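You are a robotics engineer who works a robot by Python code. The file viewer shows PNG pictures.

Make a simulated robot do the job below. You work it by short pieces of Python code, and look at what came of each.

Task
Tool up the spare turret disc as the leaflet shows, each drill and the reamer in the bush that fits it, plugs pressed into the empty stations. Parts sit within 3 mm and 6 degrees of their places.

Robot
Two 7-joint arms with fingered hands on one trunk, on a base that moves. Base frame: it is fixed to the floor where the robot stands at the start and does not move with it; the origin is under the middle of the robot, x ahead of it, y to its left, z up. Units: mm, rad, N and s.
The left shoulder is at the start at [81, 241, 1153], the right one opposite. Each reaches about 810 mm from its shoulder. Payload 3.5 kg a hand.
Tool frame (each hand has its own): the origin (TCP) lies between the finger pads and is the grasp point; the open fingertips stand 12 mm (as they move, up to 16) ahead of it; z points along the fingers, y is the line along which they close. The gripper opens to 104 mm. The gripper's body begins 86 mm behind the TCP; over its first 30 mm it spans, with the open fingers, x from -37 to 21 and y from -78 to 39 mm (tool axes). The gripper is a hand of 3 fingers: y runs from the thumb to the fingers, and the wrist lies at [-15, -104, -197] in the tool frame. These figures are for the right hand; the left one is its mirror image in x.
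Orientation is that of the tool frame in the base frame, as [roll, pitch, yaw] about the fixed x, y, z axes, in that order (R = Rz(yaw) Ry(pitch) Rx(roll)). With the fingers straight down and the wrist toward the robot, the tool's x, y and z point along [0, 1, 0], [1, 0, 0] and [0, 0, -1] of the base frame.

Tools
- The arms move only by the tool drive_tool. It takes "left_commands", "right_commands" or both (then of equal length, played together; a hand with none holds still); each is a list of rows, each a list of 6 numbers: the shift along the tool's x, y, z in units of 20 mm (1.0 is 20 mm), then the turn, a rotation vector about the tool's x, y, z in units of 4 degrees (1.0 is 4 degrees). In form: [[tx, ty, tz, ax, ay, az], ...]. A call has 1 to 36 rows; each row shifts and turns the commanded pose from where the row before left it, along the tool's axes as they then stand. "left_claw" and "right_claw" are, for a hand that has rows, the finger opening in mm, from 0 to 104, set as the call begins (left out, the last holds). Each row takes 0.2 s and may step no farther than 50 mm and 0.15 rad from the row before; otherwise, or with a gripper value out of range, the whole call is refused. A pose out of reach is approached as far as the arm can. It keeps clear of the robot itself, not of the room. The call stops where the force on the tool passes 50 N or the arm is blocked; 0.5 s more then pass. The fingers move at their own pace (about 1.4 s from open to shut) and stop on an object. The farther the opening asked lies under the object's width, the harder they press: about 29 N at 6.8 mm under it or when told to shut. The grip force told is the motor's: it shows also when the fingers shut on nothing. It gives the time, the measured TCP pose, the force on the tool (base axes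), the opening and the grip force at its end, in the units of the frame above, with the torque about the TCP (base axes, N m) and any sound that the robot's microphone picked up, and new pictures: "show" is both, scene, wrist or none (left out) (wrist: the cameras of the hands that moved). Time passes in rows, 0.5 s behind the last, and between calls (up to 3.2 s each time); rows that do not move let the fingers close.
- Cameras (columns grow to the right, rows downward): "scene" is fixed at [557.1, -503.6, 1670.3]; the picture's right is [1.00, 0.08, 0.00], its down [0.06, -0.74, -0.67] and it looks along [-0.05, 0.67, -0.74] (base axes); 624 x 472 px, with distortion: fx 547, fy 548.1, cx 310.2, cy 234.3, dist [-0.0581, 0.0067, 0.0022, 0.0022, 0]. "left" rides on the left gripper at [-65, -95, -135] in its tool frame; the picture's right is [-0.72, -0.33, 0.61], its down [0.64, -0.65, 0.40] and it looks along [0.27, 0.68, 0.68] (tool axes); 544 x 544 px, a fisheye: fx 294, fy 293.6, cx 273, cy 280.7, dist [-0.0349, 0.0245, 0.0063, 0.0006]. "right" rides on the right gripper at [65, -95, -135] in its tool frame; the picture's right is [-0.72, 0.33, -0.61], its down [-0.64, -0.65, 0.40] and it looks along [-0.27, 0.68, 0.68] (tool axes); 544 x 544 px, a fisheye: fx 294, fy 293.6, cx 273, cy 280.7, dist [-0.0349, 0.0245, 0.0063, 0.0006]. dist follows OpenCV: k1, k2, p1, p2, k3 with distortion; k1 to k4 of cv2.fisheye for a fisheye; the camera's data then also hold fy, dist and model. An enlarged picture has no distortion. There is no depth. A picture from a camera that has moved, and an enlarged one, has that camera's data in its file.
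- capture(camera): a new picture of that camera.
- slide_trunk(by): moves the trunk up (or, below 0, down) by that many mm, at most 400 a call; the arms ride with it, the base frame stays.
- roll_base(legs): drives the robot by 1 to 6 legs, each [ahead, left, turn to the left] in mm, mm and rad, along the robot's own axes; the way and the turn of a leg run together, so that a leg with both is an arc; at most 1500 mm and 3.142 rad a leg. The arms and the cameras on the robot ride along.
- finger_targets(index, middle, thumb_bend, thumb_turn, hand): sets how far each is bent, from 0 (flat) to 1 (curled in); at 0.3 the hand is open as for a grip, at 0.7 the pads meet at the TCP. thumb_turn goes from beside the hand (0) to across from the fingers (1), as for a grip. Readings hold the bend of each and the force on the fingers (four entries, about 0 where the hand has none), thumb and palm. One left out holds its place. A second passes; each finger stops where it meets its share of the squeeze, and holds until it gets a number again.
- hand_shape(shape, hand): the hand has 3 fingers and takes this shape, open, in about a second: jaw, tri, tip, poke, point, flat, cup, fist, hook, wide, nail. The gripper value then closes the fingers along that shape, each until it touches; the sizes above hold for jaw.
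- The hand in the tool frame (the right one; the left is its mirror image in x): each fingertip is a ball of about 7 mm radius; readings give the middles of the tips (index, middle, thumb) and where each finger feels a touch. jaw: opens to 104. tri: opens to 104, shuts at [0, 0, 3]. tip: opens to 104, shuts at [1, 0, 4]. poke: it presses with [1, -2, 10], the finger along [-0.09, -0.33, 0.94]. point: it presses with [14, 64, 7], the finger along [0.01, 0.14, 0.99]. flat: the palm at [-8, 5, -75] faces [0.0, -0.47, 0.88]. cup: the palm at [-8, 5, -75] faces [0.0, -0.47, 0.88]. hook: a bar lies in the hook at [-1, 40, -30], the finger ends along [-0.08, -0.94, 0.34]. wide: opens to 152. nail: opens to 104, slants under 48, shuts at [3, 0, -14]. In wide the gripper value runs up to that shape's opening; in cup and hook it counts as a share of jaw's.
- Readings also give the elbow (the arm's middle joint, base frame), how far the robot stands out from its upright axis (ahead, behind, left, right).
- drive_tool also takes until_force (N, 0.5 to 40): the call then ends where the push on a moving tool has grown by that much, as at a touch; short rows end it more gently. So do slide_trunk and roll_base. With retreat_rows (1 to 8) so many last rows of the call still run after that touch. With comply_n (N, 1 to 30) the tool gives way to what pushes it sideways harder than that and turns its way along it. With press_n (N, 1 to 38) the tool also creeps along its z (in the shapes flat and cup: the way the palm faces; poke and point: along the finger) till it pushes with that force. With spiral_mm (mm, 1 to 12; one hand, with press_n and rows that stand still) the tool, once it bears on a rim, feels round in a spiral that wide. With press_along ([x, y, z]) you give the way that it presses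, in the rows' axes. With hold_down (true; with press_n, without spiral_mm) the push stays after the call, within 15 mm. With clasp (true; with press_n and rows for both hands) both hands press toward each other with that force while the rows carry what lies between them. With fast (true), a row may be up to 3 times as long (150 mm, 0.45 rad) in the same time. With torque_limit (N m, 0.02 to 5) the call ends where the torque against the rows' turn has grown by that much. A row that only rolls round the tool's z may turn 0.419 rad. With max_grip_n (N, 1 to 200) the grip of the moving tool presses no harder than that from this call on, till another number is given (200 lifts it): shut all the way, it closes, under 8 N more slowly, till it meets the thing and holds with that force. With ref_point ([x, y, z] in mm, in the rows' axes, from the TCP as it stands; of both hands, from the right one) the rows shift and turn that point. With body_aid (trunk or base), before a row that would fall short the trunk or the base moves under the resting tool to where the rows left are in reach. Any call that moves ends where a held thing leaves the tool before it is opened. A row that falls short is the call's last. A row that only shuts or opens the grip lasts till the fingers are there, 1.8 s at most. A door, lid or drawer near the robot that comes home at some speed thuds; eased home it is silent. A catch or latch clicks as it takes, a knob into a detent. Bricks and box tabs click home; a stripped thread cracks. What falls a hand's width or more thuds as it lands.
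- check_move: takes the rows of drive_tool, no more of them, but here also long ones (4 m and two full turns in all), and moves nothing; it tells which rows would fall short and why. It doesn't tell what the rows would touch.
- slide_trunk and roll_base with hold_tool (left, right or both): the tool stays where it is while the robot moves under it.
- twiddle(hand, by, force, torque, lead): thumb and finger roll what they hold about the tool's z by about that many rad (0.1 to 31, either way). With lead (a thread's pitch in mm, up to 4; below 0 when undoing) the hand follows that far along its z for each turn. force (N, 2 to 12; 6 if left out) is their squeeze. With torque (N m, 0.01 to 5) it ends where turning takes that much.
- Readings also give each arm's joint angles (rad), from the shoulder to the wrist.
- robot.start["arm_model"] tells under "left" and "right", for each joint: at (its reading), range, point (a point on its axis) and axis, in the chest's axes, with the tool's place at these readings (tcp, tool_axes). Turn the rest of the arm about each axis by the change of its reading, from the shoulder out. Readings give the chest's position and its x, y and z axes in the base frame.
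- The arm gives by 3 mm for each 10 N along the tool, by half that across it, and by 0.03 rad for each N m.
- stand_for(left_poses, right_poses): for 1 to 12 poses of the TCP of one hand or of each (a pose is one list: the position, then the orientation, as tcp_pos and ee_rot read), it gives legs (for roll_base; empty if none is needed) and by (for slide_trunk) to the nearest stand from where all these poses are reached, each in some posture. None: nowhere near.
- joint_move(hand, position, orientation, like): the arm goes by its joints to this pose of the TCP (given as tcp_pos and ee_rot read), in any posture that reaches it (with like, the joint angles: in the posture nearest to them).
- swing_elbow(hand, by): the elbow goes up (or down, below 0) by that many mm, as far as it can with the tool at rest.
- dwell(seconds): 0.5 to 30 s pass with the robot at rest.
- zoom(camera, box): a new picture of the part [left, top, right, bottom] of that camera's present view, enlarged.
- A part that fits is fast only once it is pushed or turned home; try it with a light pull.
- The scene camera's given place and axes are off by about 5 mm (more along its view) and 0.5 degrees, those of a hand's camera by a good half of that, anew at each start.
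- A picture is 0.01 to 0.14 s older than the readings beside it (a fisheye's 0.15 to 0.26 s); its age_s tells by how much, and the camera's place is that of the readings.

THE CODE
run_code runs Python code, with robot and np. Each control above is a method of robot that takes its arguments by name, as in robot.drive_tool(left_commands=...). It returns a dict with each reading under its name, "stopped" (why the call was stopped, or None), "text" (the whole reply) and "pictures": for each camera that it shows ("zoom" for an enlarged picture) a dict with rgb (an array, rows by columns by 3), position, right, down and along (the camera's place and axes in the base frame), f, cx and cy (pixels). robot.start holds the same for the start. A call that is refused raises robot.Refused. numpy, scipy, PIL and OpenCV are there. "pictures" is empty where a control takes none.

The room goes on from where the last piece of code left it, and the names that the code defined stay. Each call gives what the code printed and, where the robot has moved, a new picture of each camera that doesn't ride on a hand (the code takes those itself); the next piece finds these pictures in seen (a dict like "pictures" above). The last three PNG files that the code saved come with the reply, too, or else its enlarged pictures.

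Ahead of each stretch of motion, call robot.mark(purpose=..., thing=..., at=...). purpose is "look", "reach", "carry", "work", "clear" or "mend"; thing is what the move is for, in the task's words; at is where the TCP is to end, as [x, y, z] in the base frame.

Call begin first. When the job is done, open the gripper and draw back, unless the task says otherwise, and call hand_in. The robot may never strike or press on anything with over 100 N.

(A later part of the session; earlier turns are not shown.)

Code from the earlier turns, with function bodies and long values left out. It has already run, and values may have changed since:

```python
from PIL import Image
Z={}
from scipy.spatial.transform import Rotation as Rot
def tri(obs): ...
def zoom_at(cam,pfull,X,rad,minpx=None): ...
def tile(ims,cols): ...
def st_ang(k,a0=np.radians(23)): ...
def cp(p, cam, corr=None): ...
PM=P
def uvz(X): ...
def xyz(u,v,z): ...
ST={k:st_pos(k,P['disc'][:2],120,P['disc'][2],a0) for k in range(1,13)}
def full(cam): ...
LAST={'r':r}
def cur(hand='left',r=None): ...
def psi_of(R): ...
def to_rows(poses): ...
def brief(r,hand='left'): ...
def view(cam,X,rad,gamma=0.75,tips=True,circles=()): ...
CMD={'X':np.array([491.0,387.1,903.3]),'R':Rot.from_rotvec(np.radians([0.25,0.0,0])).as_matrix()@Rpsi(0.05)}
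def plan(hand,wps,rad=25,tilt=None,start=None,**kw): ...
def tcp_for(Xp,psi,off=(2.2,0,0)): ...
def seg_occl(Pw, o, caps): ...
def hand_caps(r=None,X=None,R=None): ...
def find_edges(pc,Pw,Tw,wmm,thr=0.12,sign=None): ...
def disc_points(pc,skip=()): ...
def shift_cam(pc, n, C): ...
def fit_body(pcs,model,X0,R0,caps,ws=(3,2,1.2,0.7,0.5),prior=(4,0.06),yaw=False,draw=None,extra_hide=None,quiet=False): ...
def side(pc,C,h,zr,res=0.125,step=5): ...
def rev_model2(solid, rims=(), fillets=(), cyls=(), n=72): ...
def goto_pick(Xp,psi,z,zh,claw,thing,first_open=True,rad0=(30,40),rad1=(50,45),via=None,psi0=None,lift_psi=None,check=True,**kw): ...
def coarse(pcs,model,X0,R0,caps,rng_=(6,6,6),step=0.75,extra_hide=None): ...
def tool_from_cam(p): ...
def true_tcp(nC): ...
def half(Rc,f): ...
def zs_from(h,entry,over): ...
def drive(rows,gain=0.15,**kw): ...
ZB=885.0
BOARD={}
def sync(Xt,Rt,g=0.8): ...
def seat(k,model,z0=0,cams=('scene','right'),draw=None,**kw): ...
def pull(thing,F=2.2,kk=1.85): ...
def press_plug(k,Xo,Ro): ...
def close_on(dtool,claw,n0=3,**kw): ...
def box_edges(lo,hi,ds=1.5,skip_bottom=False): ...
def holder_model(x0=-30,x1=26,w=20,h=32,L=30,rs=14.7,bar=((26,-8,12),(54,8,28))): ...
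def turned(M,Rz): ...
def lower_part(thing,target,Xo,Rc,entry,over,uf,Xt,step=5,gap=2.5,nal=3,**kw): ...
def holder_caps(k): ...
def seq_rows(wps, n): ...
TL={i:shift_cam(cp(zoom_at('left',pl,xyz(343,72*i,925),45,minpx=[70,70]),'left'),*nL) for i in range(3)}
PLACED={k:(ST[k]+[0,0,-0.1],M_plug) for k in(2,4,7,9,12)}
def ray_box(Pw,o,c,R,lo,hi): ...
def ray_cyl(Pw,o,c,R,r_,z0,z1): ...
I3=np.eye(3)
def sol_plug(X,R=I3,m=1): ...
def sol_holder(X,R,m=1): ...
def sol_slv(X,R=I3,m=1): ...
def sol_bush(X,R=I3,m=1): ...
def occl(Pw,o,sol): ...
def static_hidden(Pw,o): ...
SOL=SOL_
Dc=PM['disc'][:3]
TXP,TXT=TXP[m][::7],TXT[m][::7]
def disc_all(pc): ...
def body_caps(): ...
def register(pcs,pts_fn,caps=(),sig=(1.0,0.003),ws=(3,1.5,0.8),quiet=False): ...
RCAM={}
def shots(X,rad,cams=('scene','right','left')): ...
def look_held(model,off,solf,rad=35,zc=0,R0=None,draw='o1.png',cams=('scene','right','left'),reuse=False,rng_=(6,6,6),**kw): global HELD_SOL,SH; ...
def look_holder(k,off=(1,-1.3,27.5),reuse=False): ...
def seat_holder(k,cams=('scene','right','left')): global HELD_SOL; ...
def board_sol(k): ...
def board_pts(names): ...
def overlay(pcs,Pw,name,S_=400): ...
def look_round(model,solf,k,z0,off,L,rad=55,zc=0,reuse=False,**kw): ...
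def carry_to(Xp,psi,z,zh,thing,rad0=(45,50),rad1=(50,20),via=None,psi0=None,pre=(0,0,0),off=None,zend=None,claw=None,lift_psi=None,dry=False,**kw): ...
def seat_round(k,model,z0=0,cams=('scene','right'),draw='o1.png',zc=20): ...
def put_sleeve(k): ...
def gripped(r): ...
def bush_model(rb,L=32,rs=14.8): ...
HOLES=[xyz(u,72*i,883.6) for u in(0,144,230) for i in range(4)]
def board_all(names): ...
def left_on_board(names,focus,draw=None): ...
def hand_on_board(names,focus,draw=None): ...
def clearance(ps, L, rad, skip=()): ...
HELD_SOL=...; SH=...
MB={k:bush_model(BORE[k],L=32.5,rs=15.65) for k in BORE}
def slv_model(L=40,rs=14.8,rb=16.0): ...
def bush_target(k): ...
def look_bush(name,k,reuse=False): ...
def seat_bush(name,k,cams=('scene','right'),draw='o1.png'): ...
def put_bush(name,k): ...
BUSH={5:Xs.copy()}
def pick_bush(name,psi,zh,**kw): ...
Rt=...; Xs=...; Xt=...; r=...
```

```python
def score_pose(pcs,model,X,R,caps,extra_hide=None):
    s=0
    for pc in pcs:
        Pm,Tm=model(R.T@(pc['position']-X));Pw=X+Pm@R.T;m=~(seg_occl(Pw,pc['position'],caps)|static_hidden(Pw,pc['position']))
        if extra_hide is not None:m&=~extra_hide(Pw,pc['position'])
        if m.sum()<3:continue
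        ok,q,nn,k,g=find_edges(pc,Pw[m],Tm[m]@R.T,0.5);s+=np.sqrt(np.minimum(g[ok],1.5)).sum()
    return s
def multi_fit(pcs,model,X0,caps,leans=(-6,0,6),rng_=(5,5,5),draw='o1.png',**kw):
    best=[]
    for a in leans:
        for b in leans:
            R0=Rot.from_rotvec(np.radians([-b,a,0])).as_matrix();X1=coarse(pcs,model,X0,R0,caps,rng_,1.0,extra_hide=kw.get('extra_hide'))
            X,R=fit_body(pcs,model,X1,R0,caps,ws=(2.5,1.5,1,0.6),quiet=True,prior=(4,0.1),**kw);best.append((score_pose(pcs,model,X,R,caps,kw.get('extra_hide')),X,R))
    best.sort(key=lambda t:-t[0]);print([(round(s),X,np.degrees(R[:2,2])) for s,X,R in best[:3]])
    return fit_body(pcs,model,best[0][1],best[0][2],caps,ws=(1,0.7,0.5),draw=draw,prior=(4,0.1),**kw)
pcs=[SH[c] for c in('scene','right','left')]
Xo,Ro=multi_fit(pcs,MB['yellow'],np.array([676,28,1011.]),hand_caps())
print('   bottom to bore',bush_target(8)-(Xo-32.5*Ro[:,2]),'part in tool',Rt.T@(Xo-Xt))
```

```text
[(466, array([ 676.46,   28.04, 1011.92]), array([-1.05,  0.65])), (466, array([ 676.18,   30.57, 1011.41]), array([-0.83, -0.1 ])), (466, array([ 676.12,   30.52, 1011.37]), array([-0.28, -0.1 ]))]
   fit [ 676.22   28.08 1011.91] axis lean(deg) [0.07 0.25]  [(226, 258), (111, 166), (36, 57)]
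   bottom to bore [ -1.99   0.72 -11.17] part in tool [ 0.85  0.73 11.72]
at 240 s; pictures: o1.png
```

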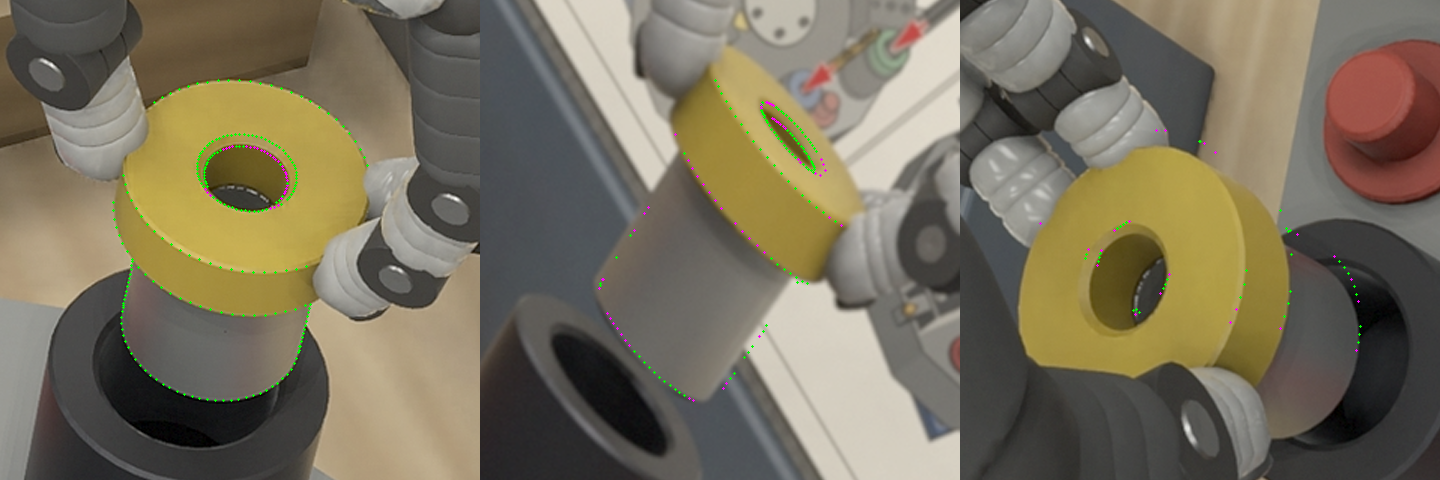

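```python
SH_old=SH
Xo,Ro,Xt,Rt=look_bush('yellow',8)
for pr in(('scene','left'),('scene','right'),('left','right')):
    pcs=[SH[c] for c in pr];X1=coarse(pcs,MB['yellow'],Xo,I3,hand_caps(),(4,4,4),0.5);print(pr,X1)
    a,b=fit_body(pcs,MB['yellow'],X1,I3,hand_caps(),ws=(2,1.5,1,0.7,0.5))
    print('      bottom',bush_target(8)-(a-32.5*b[:,2]))
for c in('scene','right','left'):print(c,SH[c]['rgb'].shape,SH_old[c]['rgb'].shape,SH[c]['age_s'],SH[c]['position']-SH_old[c]['position'])
overlay([SH['scene']],disc_all(SH['scene'])[0],'o2.png');a=np.array(Image.open('o2.png'))[:,:624]
overlay([SH['right']],disc_all(SH['right'])[0],'o2.png');b=np.array(Image.open('o2.png'))[:,:544]
overlay([SH['left']],disc_all(SH['left'])[0],'o2.png');c=np.array(Image.open('o2.png'))[:,:544]
Image.fromarray(tile([a,b,c],3)).save('o2.png')
```

```text
reg [-0.8  -1.17 -0.42] [ 1.2 -1.2 -0.1] in 2310 / 2790
   reg [-0.06 -0.07  0.26] [-0.4  0.1 -0.1] in 1124 / 2093
   reg [-2.13  2.31  2.17] [ 2.2 -1.4 -8.6] in 3522 / 3863
   fit [ 676.61   30.01 1010.15] axis lean(deg) [0.56 2.72]  [(154, 194), (76, 117), (87, 123)]
   bottom to bore [-2.1   0.18 -9.45] true-cmd [-0.84  1.5  -0.24] part in tool [ 2.75  0.26 13.5 ]
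('scene', 'left') [ 677.11   30.51 1009.15]
   fit [ 676.93   30.84 1008.53] axis lean(deg) [0.33 0.22]  [(199, 254), (70, 103)]
      bottom [-2.54 -2.06 -7.8 ]
('scene', 'right') [ 676.11   28.51 1011.65]
   fit [ 676.24   28.04 1011.96] axis lean(deg) [0.09 0.13]  [(229, 259), (117, 171)]
      bottom [ -1.99   0.69 -11.22]
('left', 'right') [ 676.11   30.51 1011.15]
   fit [ 676.04   30.55 1011.48] axis lean(deg) [-0.18 -0.14]  [(120, 135), (150, 216)]
      bottom [ -1.94  -1.98 -10.74]
scene (471, 624, 3) (471, 624, 3) 0.126 [ 0.04 -0.01  0.  ]
right (544, 544, 3) (544, 544, 3) 0.168 [-0.06 -0.07  0.26]
left (544, 544, 3) (544, 544, 3) 0.221 [0.01 0.   0.  ]
at 240 s; pictures: o1.png, o2.png
```

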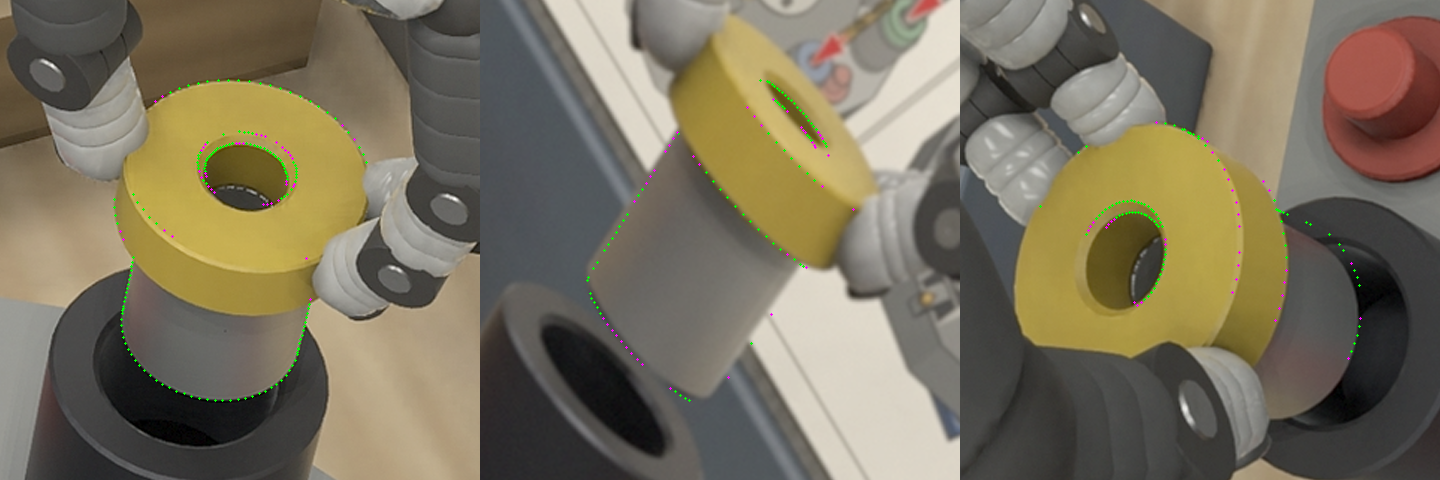

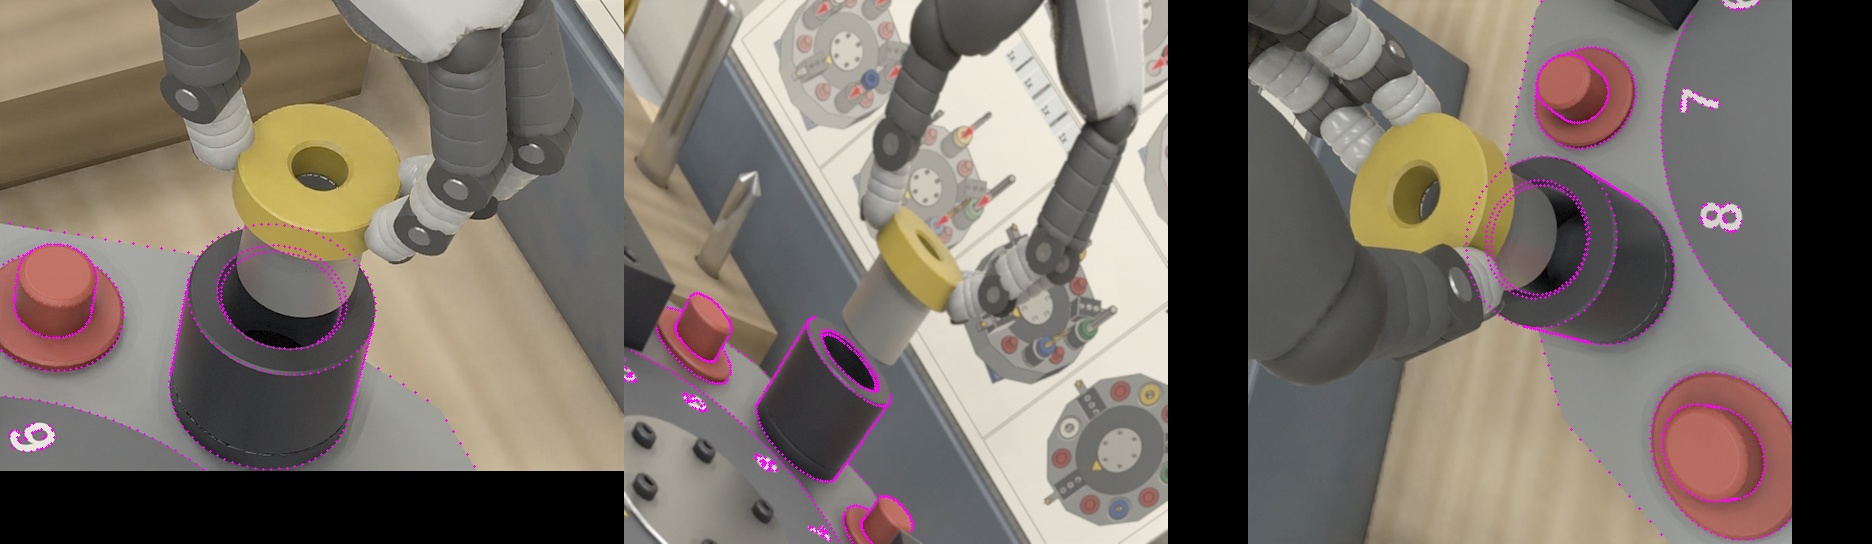

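```python
r=robot.dwell(seconds=0.5);LAST['r']=r;brief(r)
Xo,Ro,Xt,Rt=look_bush('yellow',8)
```

```text
t 240.0 stop: None | X [ 676.    25.3 1023.2] psi -24.7 tilt [0.27 0.04] | F [1.2, 1.4, -3.3] T [0.02, -0.02, -0.02] | gap 30.9 grip 25.5
   tips [[-4.9, 22.4, 3.1], [12.0, 24.2, 4.6], [-0.1, -24.9, 2.5]] ff [14.4, 8.4, 0.0, 0.1, 22.1, 0.0] q [0.25, 0.564, -0.045, 1.876, 0.625, -1.368, 0.0] chest z 1366.8
   > left_mean force: [-0.12, -0.09, -2.69]
   > left_touch: [[-5.0, 20.1, 4.2], [11.3, 18.3, 4.4], [0.3, -20.5, 3.1]]
   > right_mean force: [0.34, 0.09, 0.2]
   reg [-0.81 -1.17 -0.44] [ 1.2 -1.2 -0.1] in 2305 / 2784
   reg [-0.23  0.06  0.08] [ 0.2 -0.5 -0.1] in 1129 / 2096
   reg [ 0.71 -1.39  0.05] [ 1.9  1.4 -0.9] in 3563 / 3898
   fit [ 676.84   27.94 1010.21] axis lean(deg) [0.28 0.04]  [(208, 259), (179, 236), (158, 206)]
   bottom to bore [-2.49  0.74 -9.47] true-cmd [ 1.15 -1.06 -2.63] part in tool [ 2.49 -1.51 11.03]
at 240 s; pictures: scene, o1.png
```

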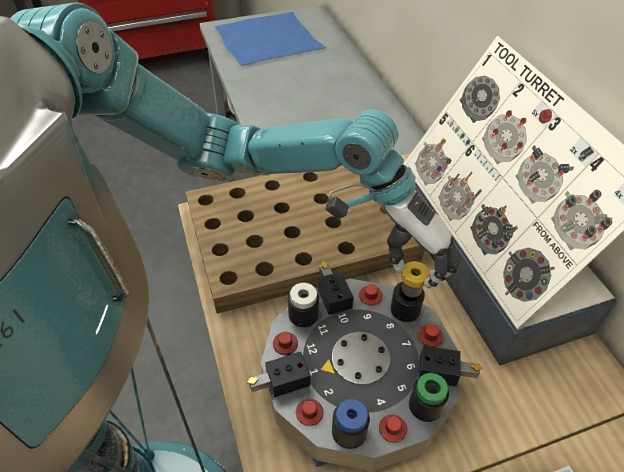

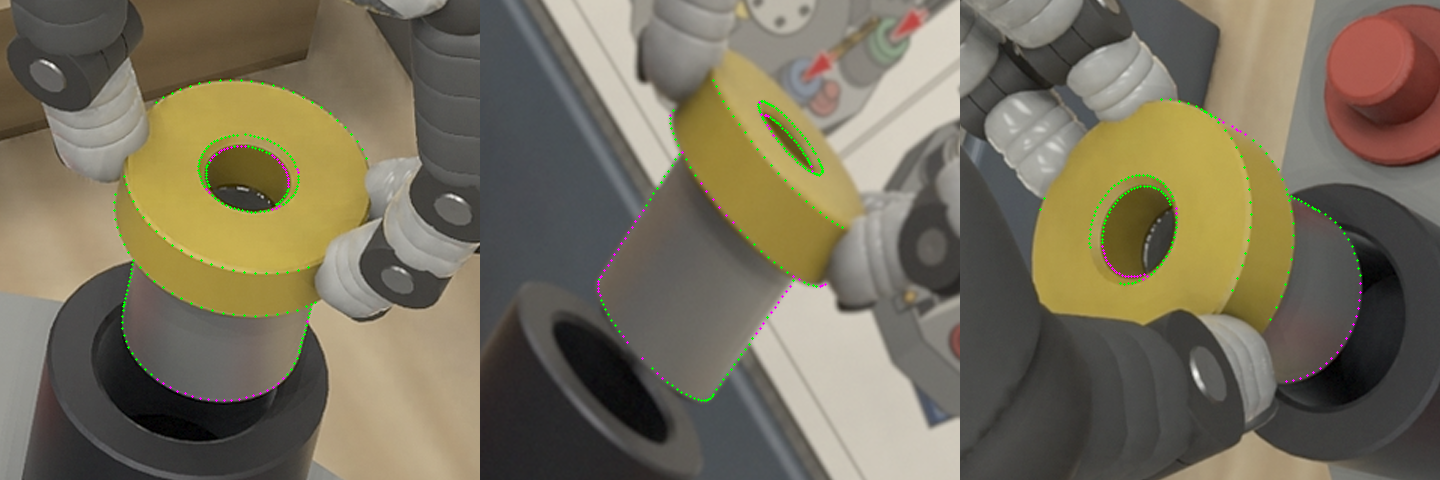

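```python
Xs,Rs=put_bush('yellow',8);BUSH[8]=Xs.copy()
# measure the four tools on the board meanwhile
ps=cp(full('scene'),'scene');pr=cp(full('right'),'right');ims=[];TS={}
for i in range(4):
    X0=xyz(343,72*i,ZB);q=cp(Z['S_c'],'scene') if i<3 else None
    a=cp(zoom_at('right',pr,X0+[0,0,50],60),'right');a.update(RCAM);TS[i]=a
    row=[side(a,X0,18,(875,1000),0.25,step=10)]
    if i<3:row.append(side(TL[i],X0,18,(875,1000),0.25,step=10))
    row.append(side(cp(Z['S_c'],'scene'),X0,18,(875,1000),0.25,step=10))
    ims+=row
Image.fromarray(tile(ims,11)).save('o2.png')
```

```text
read-cmd [-0.55  1.28  2.62] [-0.06 -0.27  0.15]
t 243.2 stop: None | X [673.7  27.2 979.4] psi -24.7 tilt [ 0.13 -0.54] | F [-0.4, -1.9, 0.6] T [0.03, 0.0, 0.01] | gap 30.7 grip 24.7
   tips [[-4.9, 22.4, 3.1], [9.4, 23.7, 4.1], [-0.1, -24.9, 2.5]] ff [16.2, 9.0, 0.0, 0.0, 22.7, 0.0] q [0.182, 0.539, -0.058, 1.806, 0.595, -1.236, -0.045] chest z 1366.9
   > left_mean force: [-0.59, -2.74, 0.47]
   > left_touch: [[-5.6, 20.0, 4.1], [9.5, 19.7, 3.9], [0.8, -20.9, 2.9]]
   > right_mean force: [0.21, 0.05, 0.06]
   > left joints allow a turn about the tool's z of: [2.793, -3.491]
left to go [-0.73  1.47  0.13]
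   reg [-0.75 -1.12 -0.51] [ 1.2 -1.2 -0. ] in 2175 / 2560
   reg [ 0.02 -0.24 -1.17] [ 1.5 -1.3  0.8] in 1174 / 1934
   reg [ 0.47 -1.3  -0.75] [ 2.5  1.  -0.2] in 2724 / 3016
   fit [674.41  29.12 968.23] axis lean(deg) [-0.24 -0.08]  [(158, 197), (141, 150), (145, 168)]
   seat 8 [ 0.21  0.47 -0.01]
at 243 s; pictures: scene, o1.png, o2.png
```

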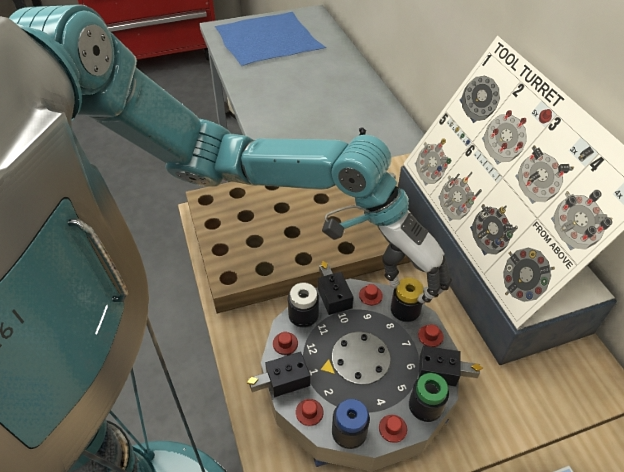

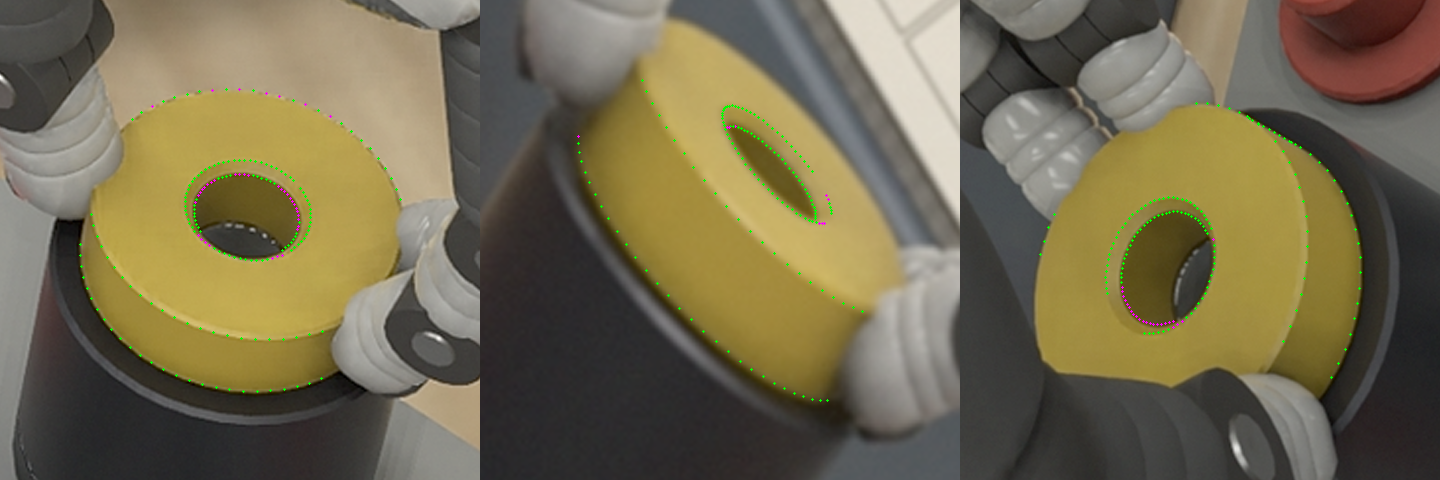

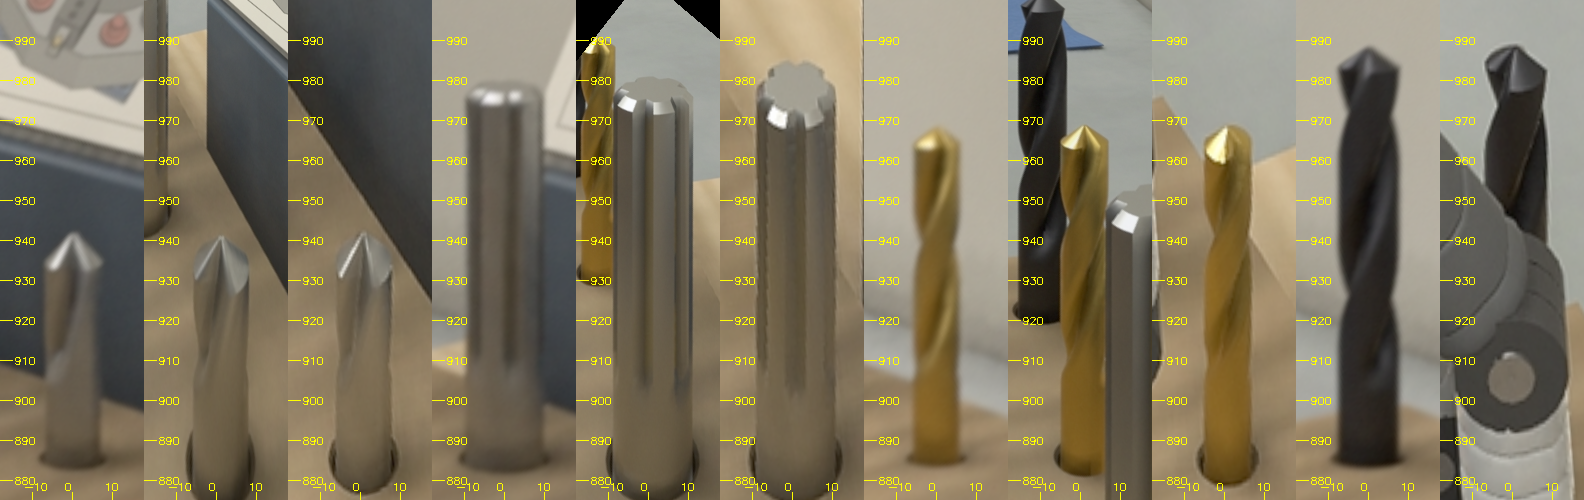

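```python
TOOL={'spot':dict(v=0,r=7,top=941.5,k=8,zg=924),'reamer':dict(v=72,r=10,top=978,k=5,zg=933),'gold':dict(v=144,r=6,top=968.5,k=3,zg=929),'black':dict(v=216,r=8,top=988.5,k=11,zg=939)}
NAME={'spot':'spot drill','reamer':'reamer','gold':'gold drill','black':'black drill'};BCOL={3:'blue',5:'green',8:'yellow',11:'white'}
def shank_model(r_,z0,z1,bottom=True,ch=0.8):
    solid=[(0,z1+60),(r_,z1+60),(r_,z0+ch),(r_-ch,z0),(0,z0)]
    return rev_model2(solid,rims=[(r_,z0+ch)] if bottom else [(r_,z0)],cyls=[(r_,z0+ch+0.5,z1)],n=40)
def over_tool(nm,psi,zh,claw,z=None):
    t=TOOL[nm];T=tcp_for(xyz(343.5,t['v'],t['top']+28 if z is None else z),psi,GT);X=CMD['X'];p0=psi_of(CMD['R'])
    wps=[((X[0],X[1],zh[0]),p0),((T[0],T[1],zh[1]),psi),(T,psi)];rad=[(min(18,zh[0]-X[2]),35),(45,min(30,zh[1]-T[2]))]
    rows=[[0]*6]+to_rows(plan('left',wps,rad=rad,psi0=p0))+[[0]*6]
    c=robot.check_move(left_commands=rows)['text'].split('\n')[0];print(len(rows),c)
    if not c.startswith('every row'):raise Exception('not in reach')
    robot.mark(purpose='reach',thing=NAME[nm],at=[float(T[0]),float(T[1]),float(t['zg'])])
    return drive(rows,left_claw=claw)
GT=np.array([2.4,-1.2,0])
r=over_tool('gold',-5,(1020,1025),50)
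X0=xyz(343.5,144,ZB)
Xt,Rt,d=hand_on_board([],X0,draw='o1.png')
V=[view(c,X0+[0,0,60],60,tips=False) for c in('scene','left','right')]
Image.fromarray(tile([v[1] for v in V],3)).save('o2.png')
```

```text
15 every row is in reach
   read-cmd [-0.25  2.85  1.7 ] [-0.12 -0.02 -0.14]
t 248.0 stop: None | X [623.1 366.1 998.2] psi -5.1 tilt [-0.12 -0.02] | F [-0.2, 0.1, 0.3] T [0.02, -0.01, 0.0] | gap 49.7 grip 0.0
   tips [[-6.3, 32.0, 4.4], [10.9, 33.4, 3.7], [-0.2, -32.7, 3.2]] ff [0.0, 0.1, 0.1, 0.0, 0.1, 0.1] q [-0.136, 0.831, 0.641, 1.356, 1.068, -1.147, -0.511] chest z 1367.0
   > left joints allow a turn about the tool's z of: [0.873, -2.793]
   reg [ 0.61 -2.42  4.83] [-0.7  0.5 -1.7] in 106 / 106
   true [ 623.61  364.22 1001.04] true-cmd [0.3  0.55 4.28] tilt [-0.05 -0.04 -0.08] part in tool [  1.52  -1.47 116.03]
at 248 s; pictures: scene, o1.png, o2.png
```

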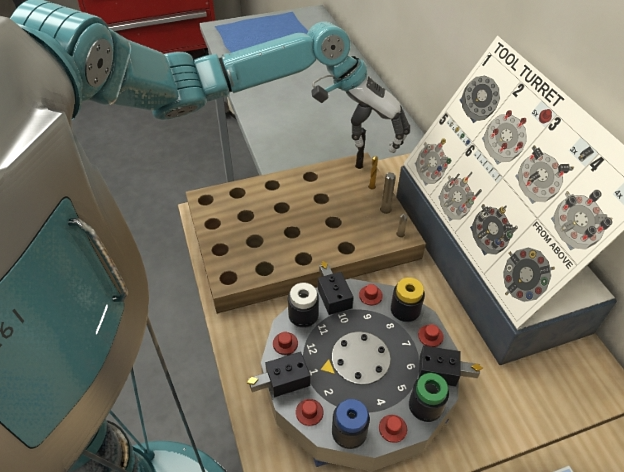

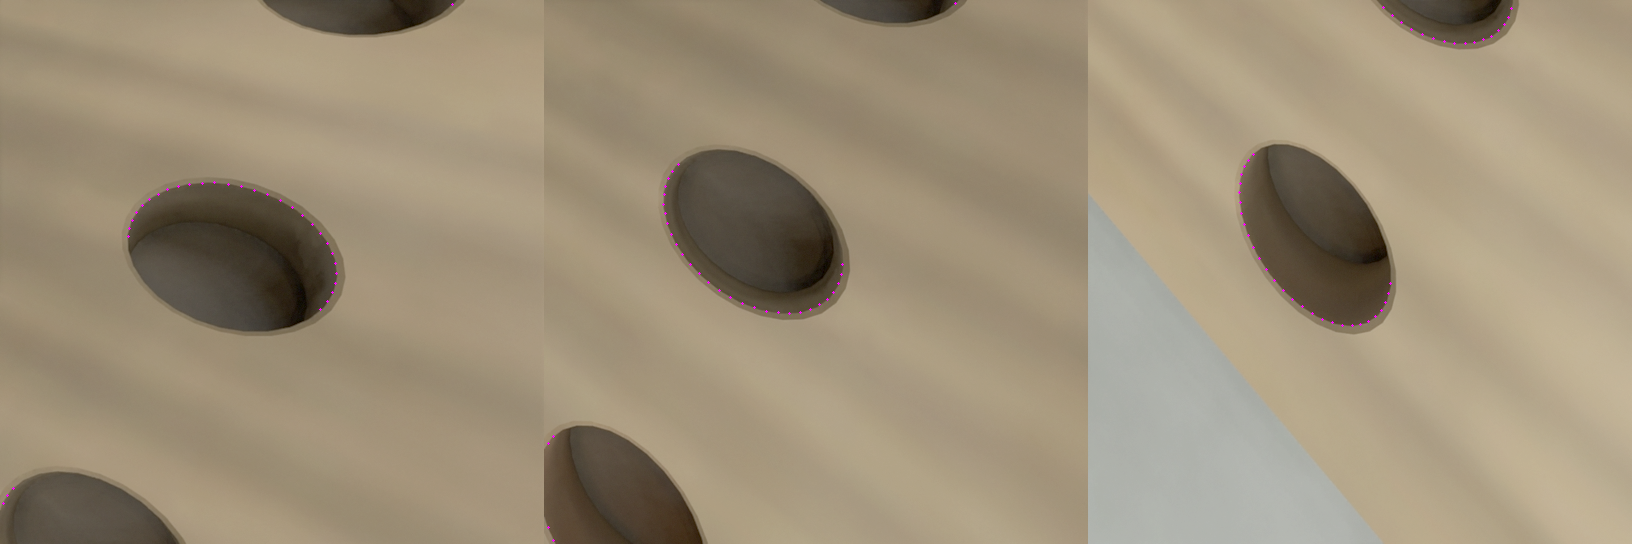

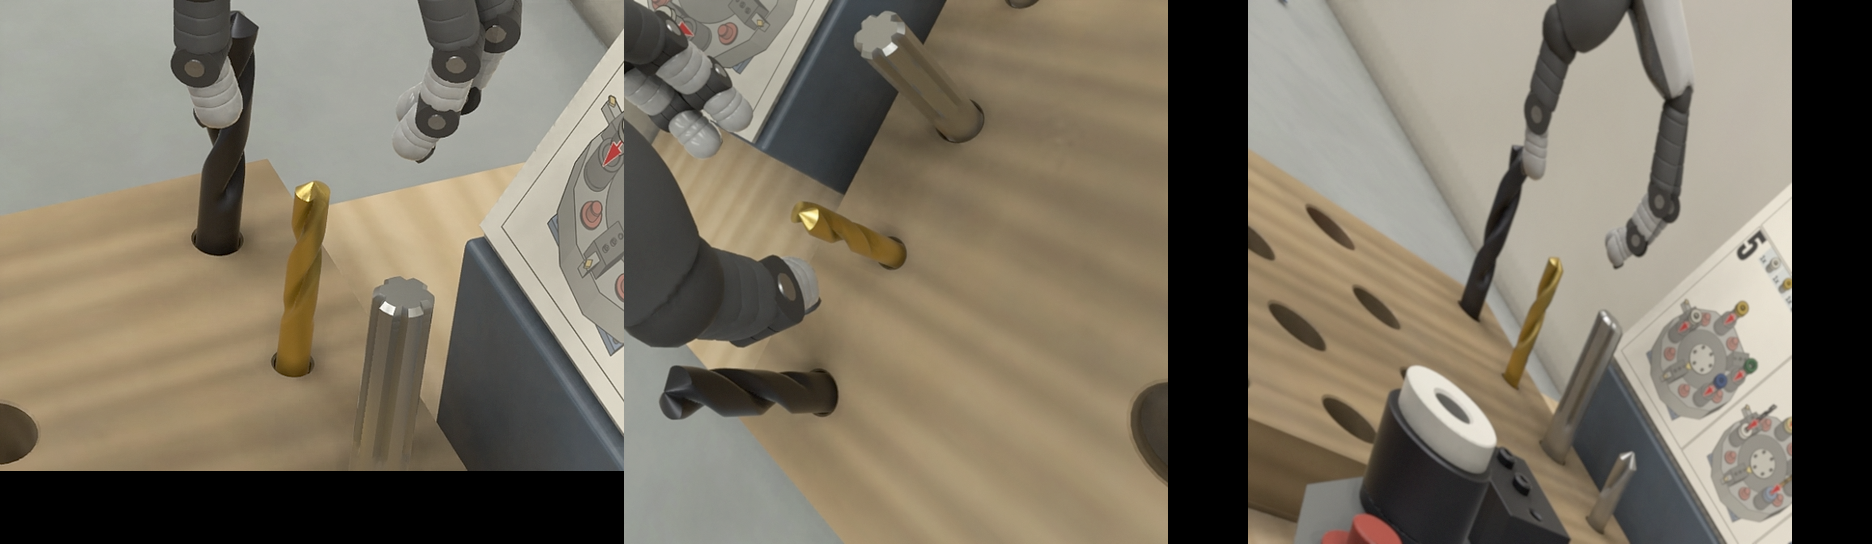

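```python
ps=cp(full('scene'),'scene');nS=register([cp(zoom_at('scene',ps,Dc,140),'scene')],disc_all,body_caps(),sig=(0.3,0.0005))
def scene_on_board():
    pcs=[cp(zoom_at('scene',ps,xyz(u,v,884),70),'scene') for u in(40,190) for v in(36,180)]
    return register(pcs,board_all([]),body_caps(),sig=(0.5,0.0007),ws=(2.5,1.5,0.8))
nSB=scene_on_board()
Ssc=shift_cam(cp(V[0][2],'scene'),*nSB);Sr=cp(V[2][2],'right');Sr.update(RCAM);Sl=shift_cam(cp(V[1][2],'left'),*LAST['nL'])
for nm,a,b,c in(('gold',(313,181),(808-624,215),(1557-1248,257)),('reamer',(404,293),(879-624,31),(1610-1248,315)),('black',(241,13),(672-624,398),None)):
    Xa,e=tri([(Ssc,*a),(Sl,*b)]);print(nm,'scene+left',uvz(Xa),e)
    if c:Xa,e=tri([(Ssc,*a),(Sr,*c)]);print(nm,'scene+right',uvz(Xa),e)
for nm,t in TOOL.items():
    X0=xyz(343.5,t['v'],884.4);M=shank_model(t['r'],0,18,bottom=False)
    pcs=[shift_cam(cp(zoom_at('scene',ps,X0,25),'scene'),*nSB),shift_cam(cp(zoom_at('left',cp(full('left'),'left'),X0+[0,0,8],25),'left'),*LAST['nL'])]
    Xa,Ra=fit_body(pcs,M,X0,I3,hand_caps(),prior=(2,0.002),quiet=True);print(nm,uvz(Xa))
```

```text
reg [-0.73 -0.68 -0.23] [ 0.6 -0.9 -0.4] in 2023 / 2438
   reg [-0.5  -0.9  -1.15] [ 1.1 -0.7  0.1] in 515 / 619
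gold scene+left [341.9  142.94 967.57] [1.84, 1.84]
gold scene+right [343.56 145.02 967.55] [0.83, 0.83]
reamer scene+left [343.44  71.26 977.59] [0.38, 0.38]
reamer scene+right [342.36  72.11 978.66] [1.74, 1.74]
black scene+left [345.67 219.   982.84] [1.85, 1.85]
spot [344.02  -0.04 881.89]
reamer [343.96  72.01 882.63]
gold [343.84 143.97 882.86]
black [343.7  215.73 882.92]
at 248 s; pictures: 1173_zoom.png, 1174_zoom.png, 1176_zoom.png
```

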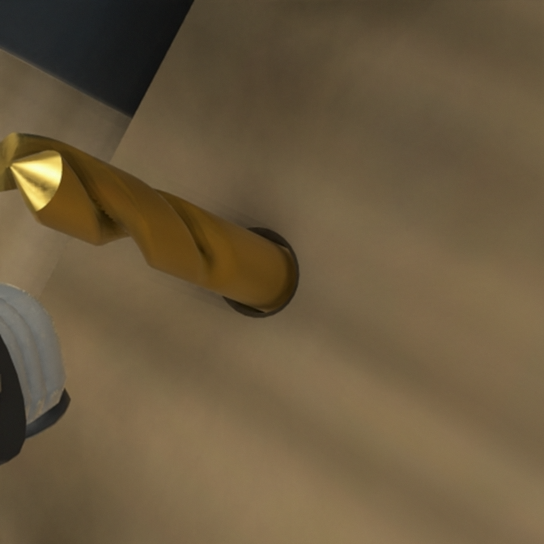

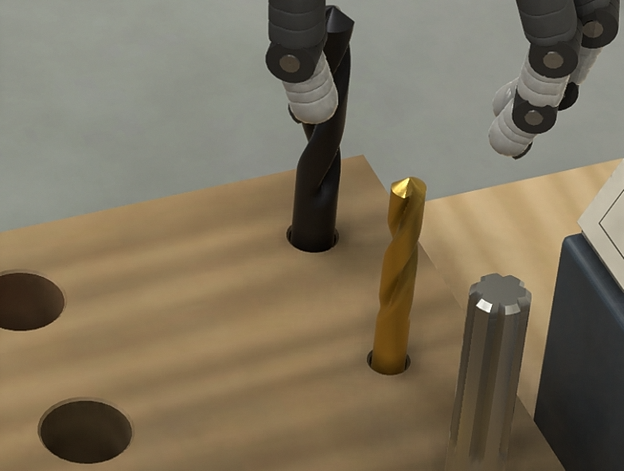

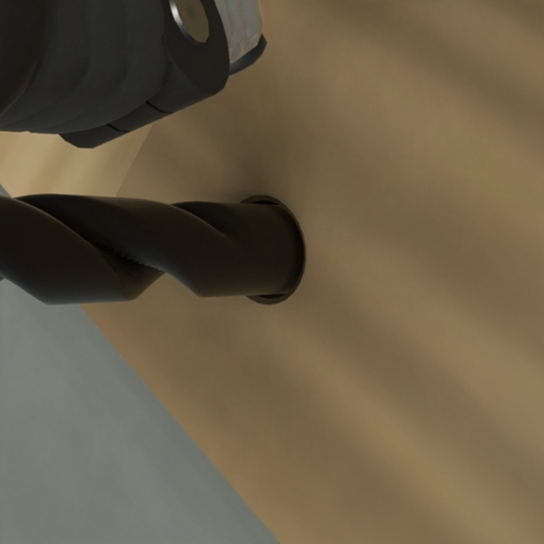

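```python
def grip_tool(nm,gn):
    t=TOOL[nm];sync(Xt,Rt,0.8);psi=psi_of(CMD['R']);T=tcp_for(xyz(344,t['v'],t['zg']),psi,GT);X=CMD['X']
    rows=to_rows(plan('left',[((T[0],T[1],X[2]-18),psi),(T,psi)],rad=10,v=28))
    robot.mark(purpose='reach',thing=NAME[nm],at=[float(x) for x in T])
    r=drive(rows,left_claw=2*t['r']+18)
    if r['stopped']:raise Exception('stopped')
    r=drive([[0]*6]*3,left_claw=0,max_grip_n=gn,gain=0);return r
r=grip_tool('gold',14)
X0=xyz(344,144,ZB)
V=[view(c,X0+[0,0,45],50,tips=False) for c in('scene','left','right')]
Image.fromarray(tile([v[1] for v in V],3)).save('o2.png')
```

```text
read-cmd [-0.01  1.56 -2.  ] [-0.   -0.03 -0.08]
t 249.5 stop: None | X [623.8 365.  927. ] psi -5.1 tilt [-0.   -0.03] | F [0.2, 0.4, -0.5] T [-0.01, -0.02, 0.01] | gap 29.1 grip 0.0
   tips [[-5.8, 20.9, 3.1], [11.6, 22.3, 4.6], [-0.5, -21.5, 3.5]] ff [0.0, 0.0, 0.0, 0.1, 0.0, 0.0] q [-0.059, 0.757, 0.546, 1.164, 1.065, -0.998, -0.665] chest z 1367.0
   > left joints allow a turn about the tool's z of: [0.698, -2.443]
   read-cmd [-0.21  1.23 -1.6 ] [-0.   -0.03 -0.07]
t 251.5 stop: None | X [623.6 364.9 927.1] psi -5.1 tilt [-0.   -0.03] | F [0.1, -0.2, -0.4] T [-0.01, 0.02, 0.02] | gap 1.6 grip 12.5
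   tips [[-6.0, 7.1, 4.4], [11.0, 7.4, 4.0], [0.3, -10.3, 3.4]] ff [7.1, 4.2, 0.0, 0.1, 10.2, 0.1] q [-0.059, 0.757, 0.546, 1.164, 1.065, -0.998, -0.663] chest z 1367.0
   > left_mean force: [0.04, 0.07, -0.06]
   > left_touch: [[-1.3, 4.7, 3.5], [6.7, 3.9, 3.6], [0.9, -5.2, 3.0]]
   > right_mean force: [0.16, 0.28, -0.13]
   > left joints allow a turn about the tool's z of: [0.698, -2.443]
at 251 s; pictures: scene, o2.png
```

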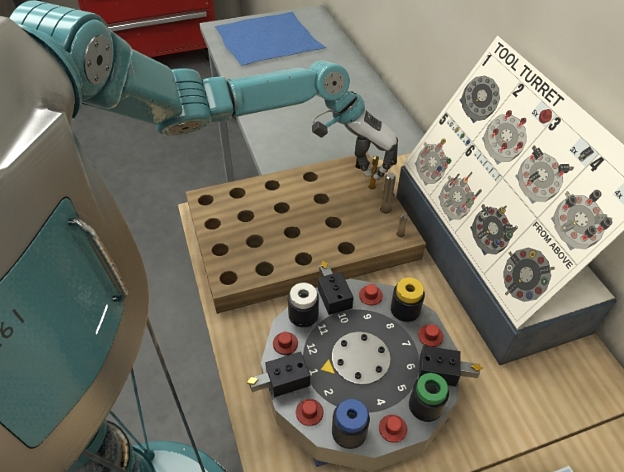

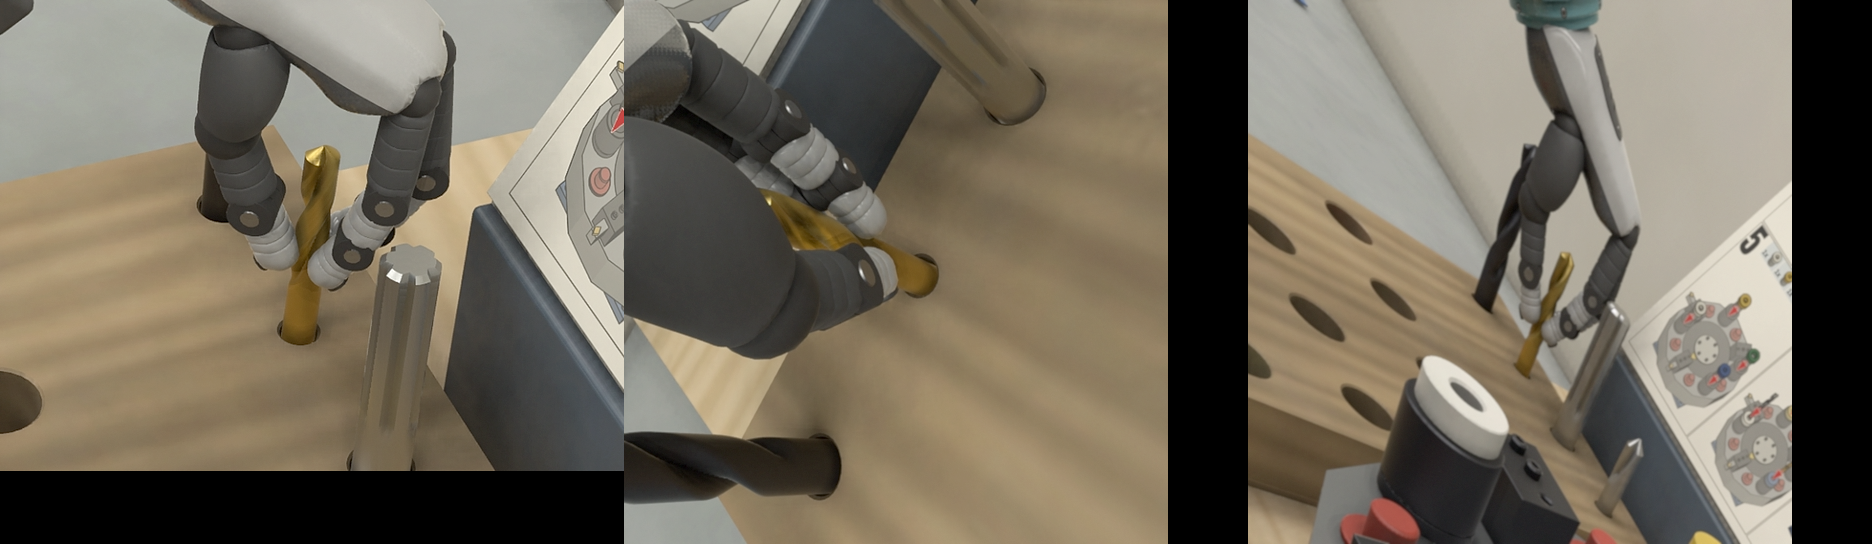

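```python
def carry_tool(nm,psi,z,zh,**kw):
    t=TOOL[nm];k=t['k'];T=tcp_for(np.r_[BUSH[k][:2],z],psi,GT);X=CMD['X'];p0=psi_of(CMD['R'])
    wps=[((X[0],X[1],zh[0]),p0),((T[0],T[1],zh[1]),psi),(T,psi)]
    ps=plan('left',wps,rad=[(zh[0]-X[2]-kw.pop('straight',80),60),(40,min(12,zh[1]-z))],psi0=p0,v=38,acc=11);rows=to_rows(ps)+[[0]*6]*2
    c=robot.check_move(left_commands=rows)['text'].split('\n')[0];cl=clearance(ps,t['zg']-842,t['r']+4);print(len(rows),c,cl)
    if not c.startswith('every row') or min(cl.values())<3:raise Exception('not clear')
    robot.mark(purpose='carry',thing=NAME[nm],at=[float(T[0]),float(T[1]),float(t['zg']+88)])
    return drive(rows)
for k in(3,5,8,11):PLACED[(k,'b')]=(BUSH[k],MB[BCOL[k]])
_da=disc_all
def disc_all(pc):
    o=pc['position'];a,b=disc_points(pc,skip=range(1,13));Pw=[a,TXP];Tw=[b,TXT]
    for k in range(1,13):
        an=st_ang(k,PM['disc'][3]);u=np.array([np.cos(an),np.sin(an),0]);v=np.array([-u[1],u[0],0]);s=np.arange(-36,37,4.)[:,None];Pw.append(Dc+149.8*u+s*v);Tw.append(np.tile(v,(len(s),1)))
    Pw=np.concatenate(Pw);Tw=np.concatenate(Tw);m=~(static_hidden(Pw,o)|ray_cyl(Pw,o,Dc,I3,46,0.1,3.5));Pw=[Pw[m]];Tw=[Tw[m]]
    for key,(X0,M) in PLACED.items():
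        k=key[0] if isinstance(key,tuple) else key;own=SOL[k][2:] if isinstance(key,tuple) else (SOL[k][1:] if k in BUSH else [])
        Pm,Tm=M(o-X0);m=Pm[:,2]>-0.4;W=X0+Pm[m];Tm=Tm[m];h=occl(W,o,[s for j in SOL if j!=k for s in SOL[j]]+own);Pw.append(W[~h]);Tw.append(Tm[~h])
    Pw=np.concatenate(Pw);Tw=np.concatenate(Tw);m=~occl(Pw,o,HELD_SOL);return Pw[m],Tw[m]
r=carry_tool('gold',-45,1076,(1085,1088))
X,R=cur();X0=X+R@np.array([2.4,-1.2,80]);HELD_SOL=[('c',X0,I3,11,-10,130)];SH=shots(X0+[0,0,15],50);HELD_SOL=[]
Image.fromarray(tile([(255*(SH[c]['rgb']/255.)**0.7).astype(np.uint8) for c in('scene','right','left')],3)).save('o1.png')
Image.fromarray(side(SH['right'],X0,30,(960,1070),0.16)).save('o2.png')
```

```text
24 every row is in reach {9: 58.1, 10: 41.1, 3: 8.6}
   read-cmd [ 2.02  1.7  -0.5 ] [-0.19  0.06  0.09]
t 256.4 stop: None | X [ 588.2 -187.1 1075.5] psi -44.9 tilt [-0.19  0.06] | F [-0.1, 0.1, -1.2] T [-0.01, -0.01, 0.04] | gap 2.2 grip 13.8
   tips [[-7.1, 6.2, 4.2], [11.6, 6.3, 4.4], [-0.2, -9.2, 2.1]] ff [8.7, 6.6, 0.0, 0.0, 12.5, 0.0] q [0.513, 0.372, -0.569, 2.098, 0.525, -1.59, 0.248] chest z 1367.2
   > left_mean force: [0.57, -0.5, -1.32]
   > left_touch: [[-2.9, 3.8, 4.3], [6.8, 4.2, 4.8], [1.1, -5.1, 3.3]]
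   > right_mean force: [-0.35, 0.26, 0.13]
   > left joints allow a turn about the tool's z of: [3.491, -1.047]
   reg [-0.51 -0.39 -0.13] [ 0.3 -0.4 -0.8] in 2899 / 3454
   reg [-0.66  0.92  0.39] [-1.1 -0.1 -1.7] in 2032 / 3277
   reg [-0.25 -1.08 -0.33] [ 3.7  1.2 -1.4] in 3204 / 3594
at 256 s; pictures: scene, o1.png, o2.png
```

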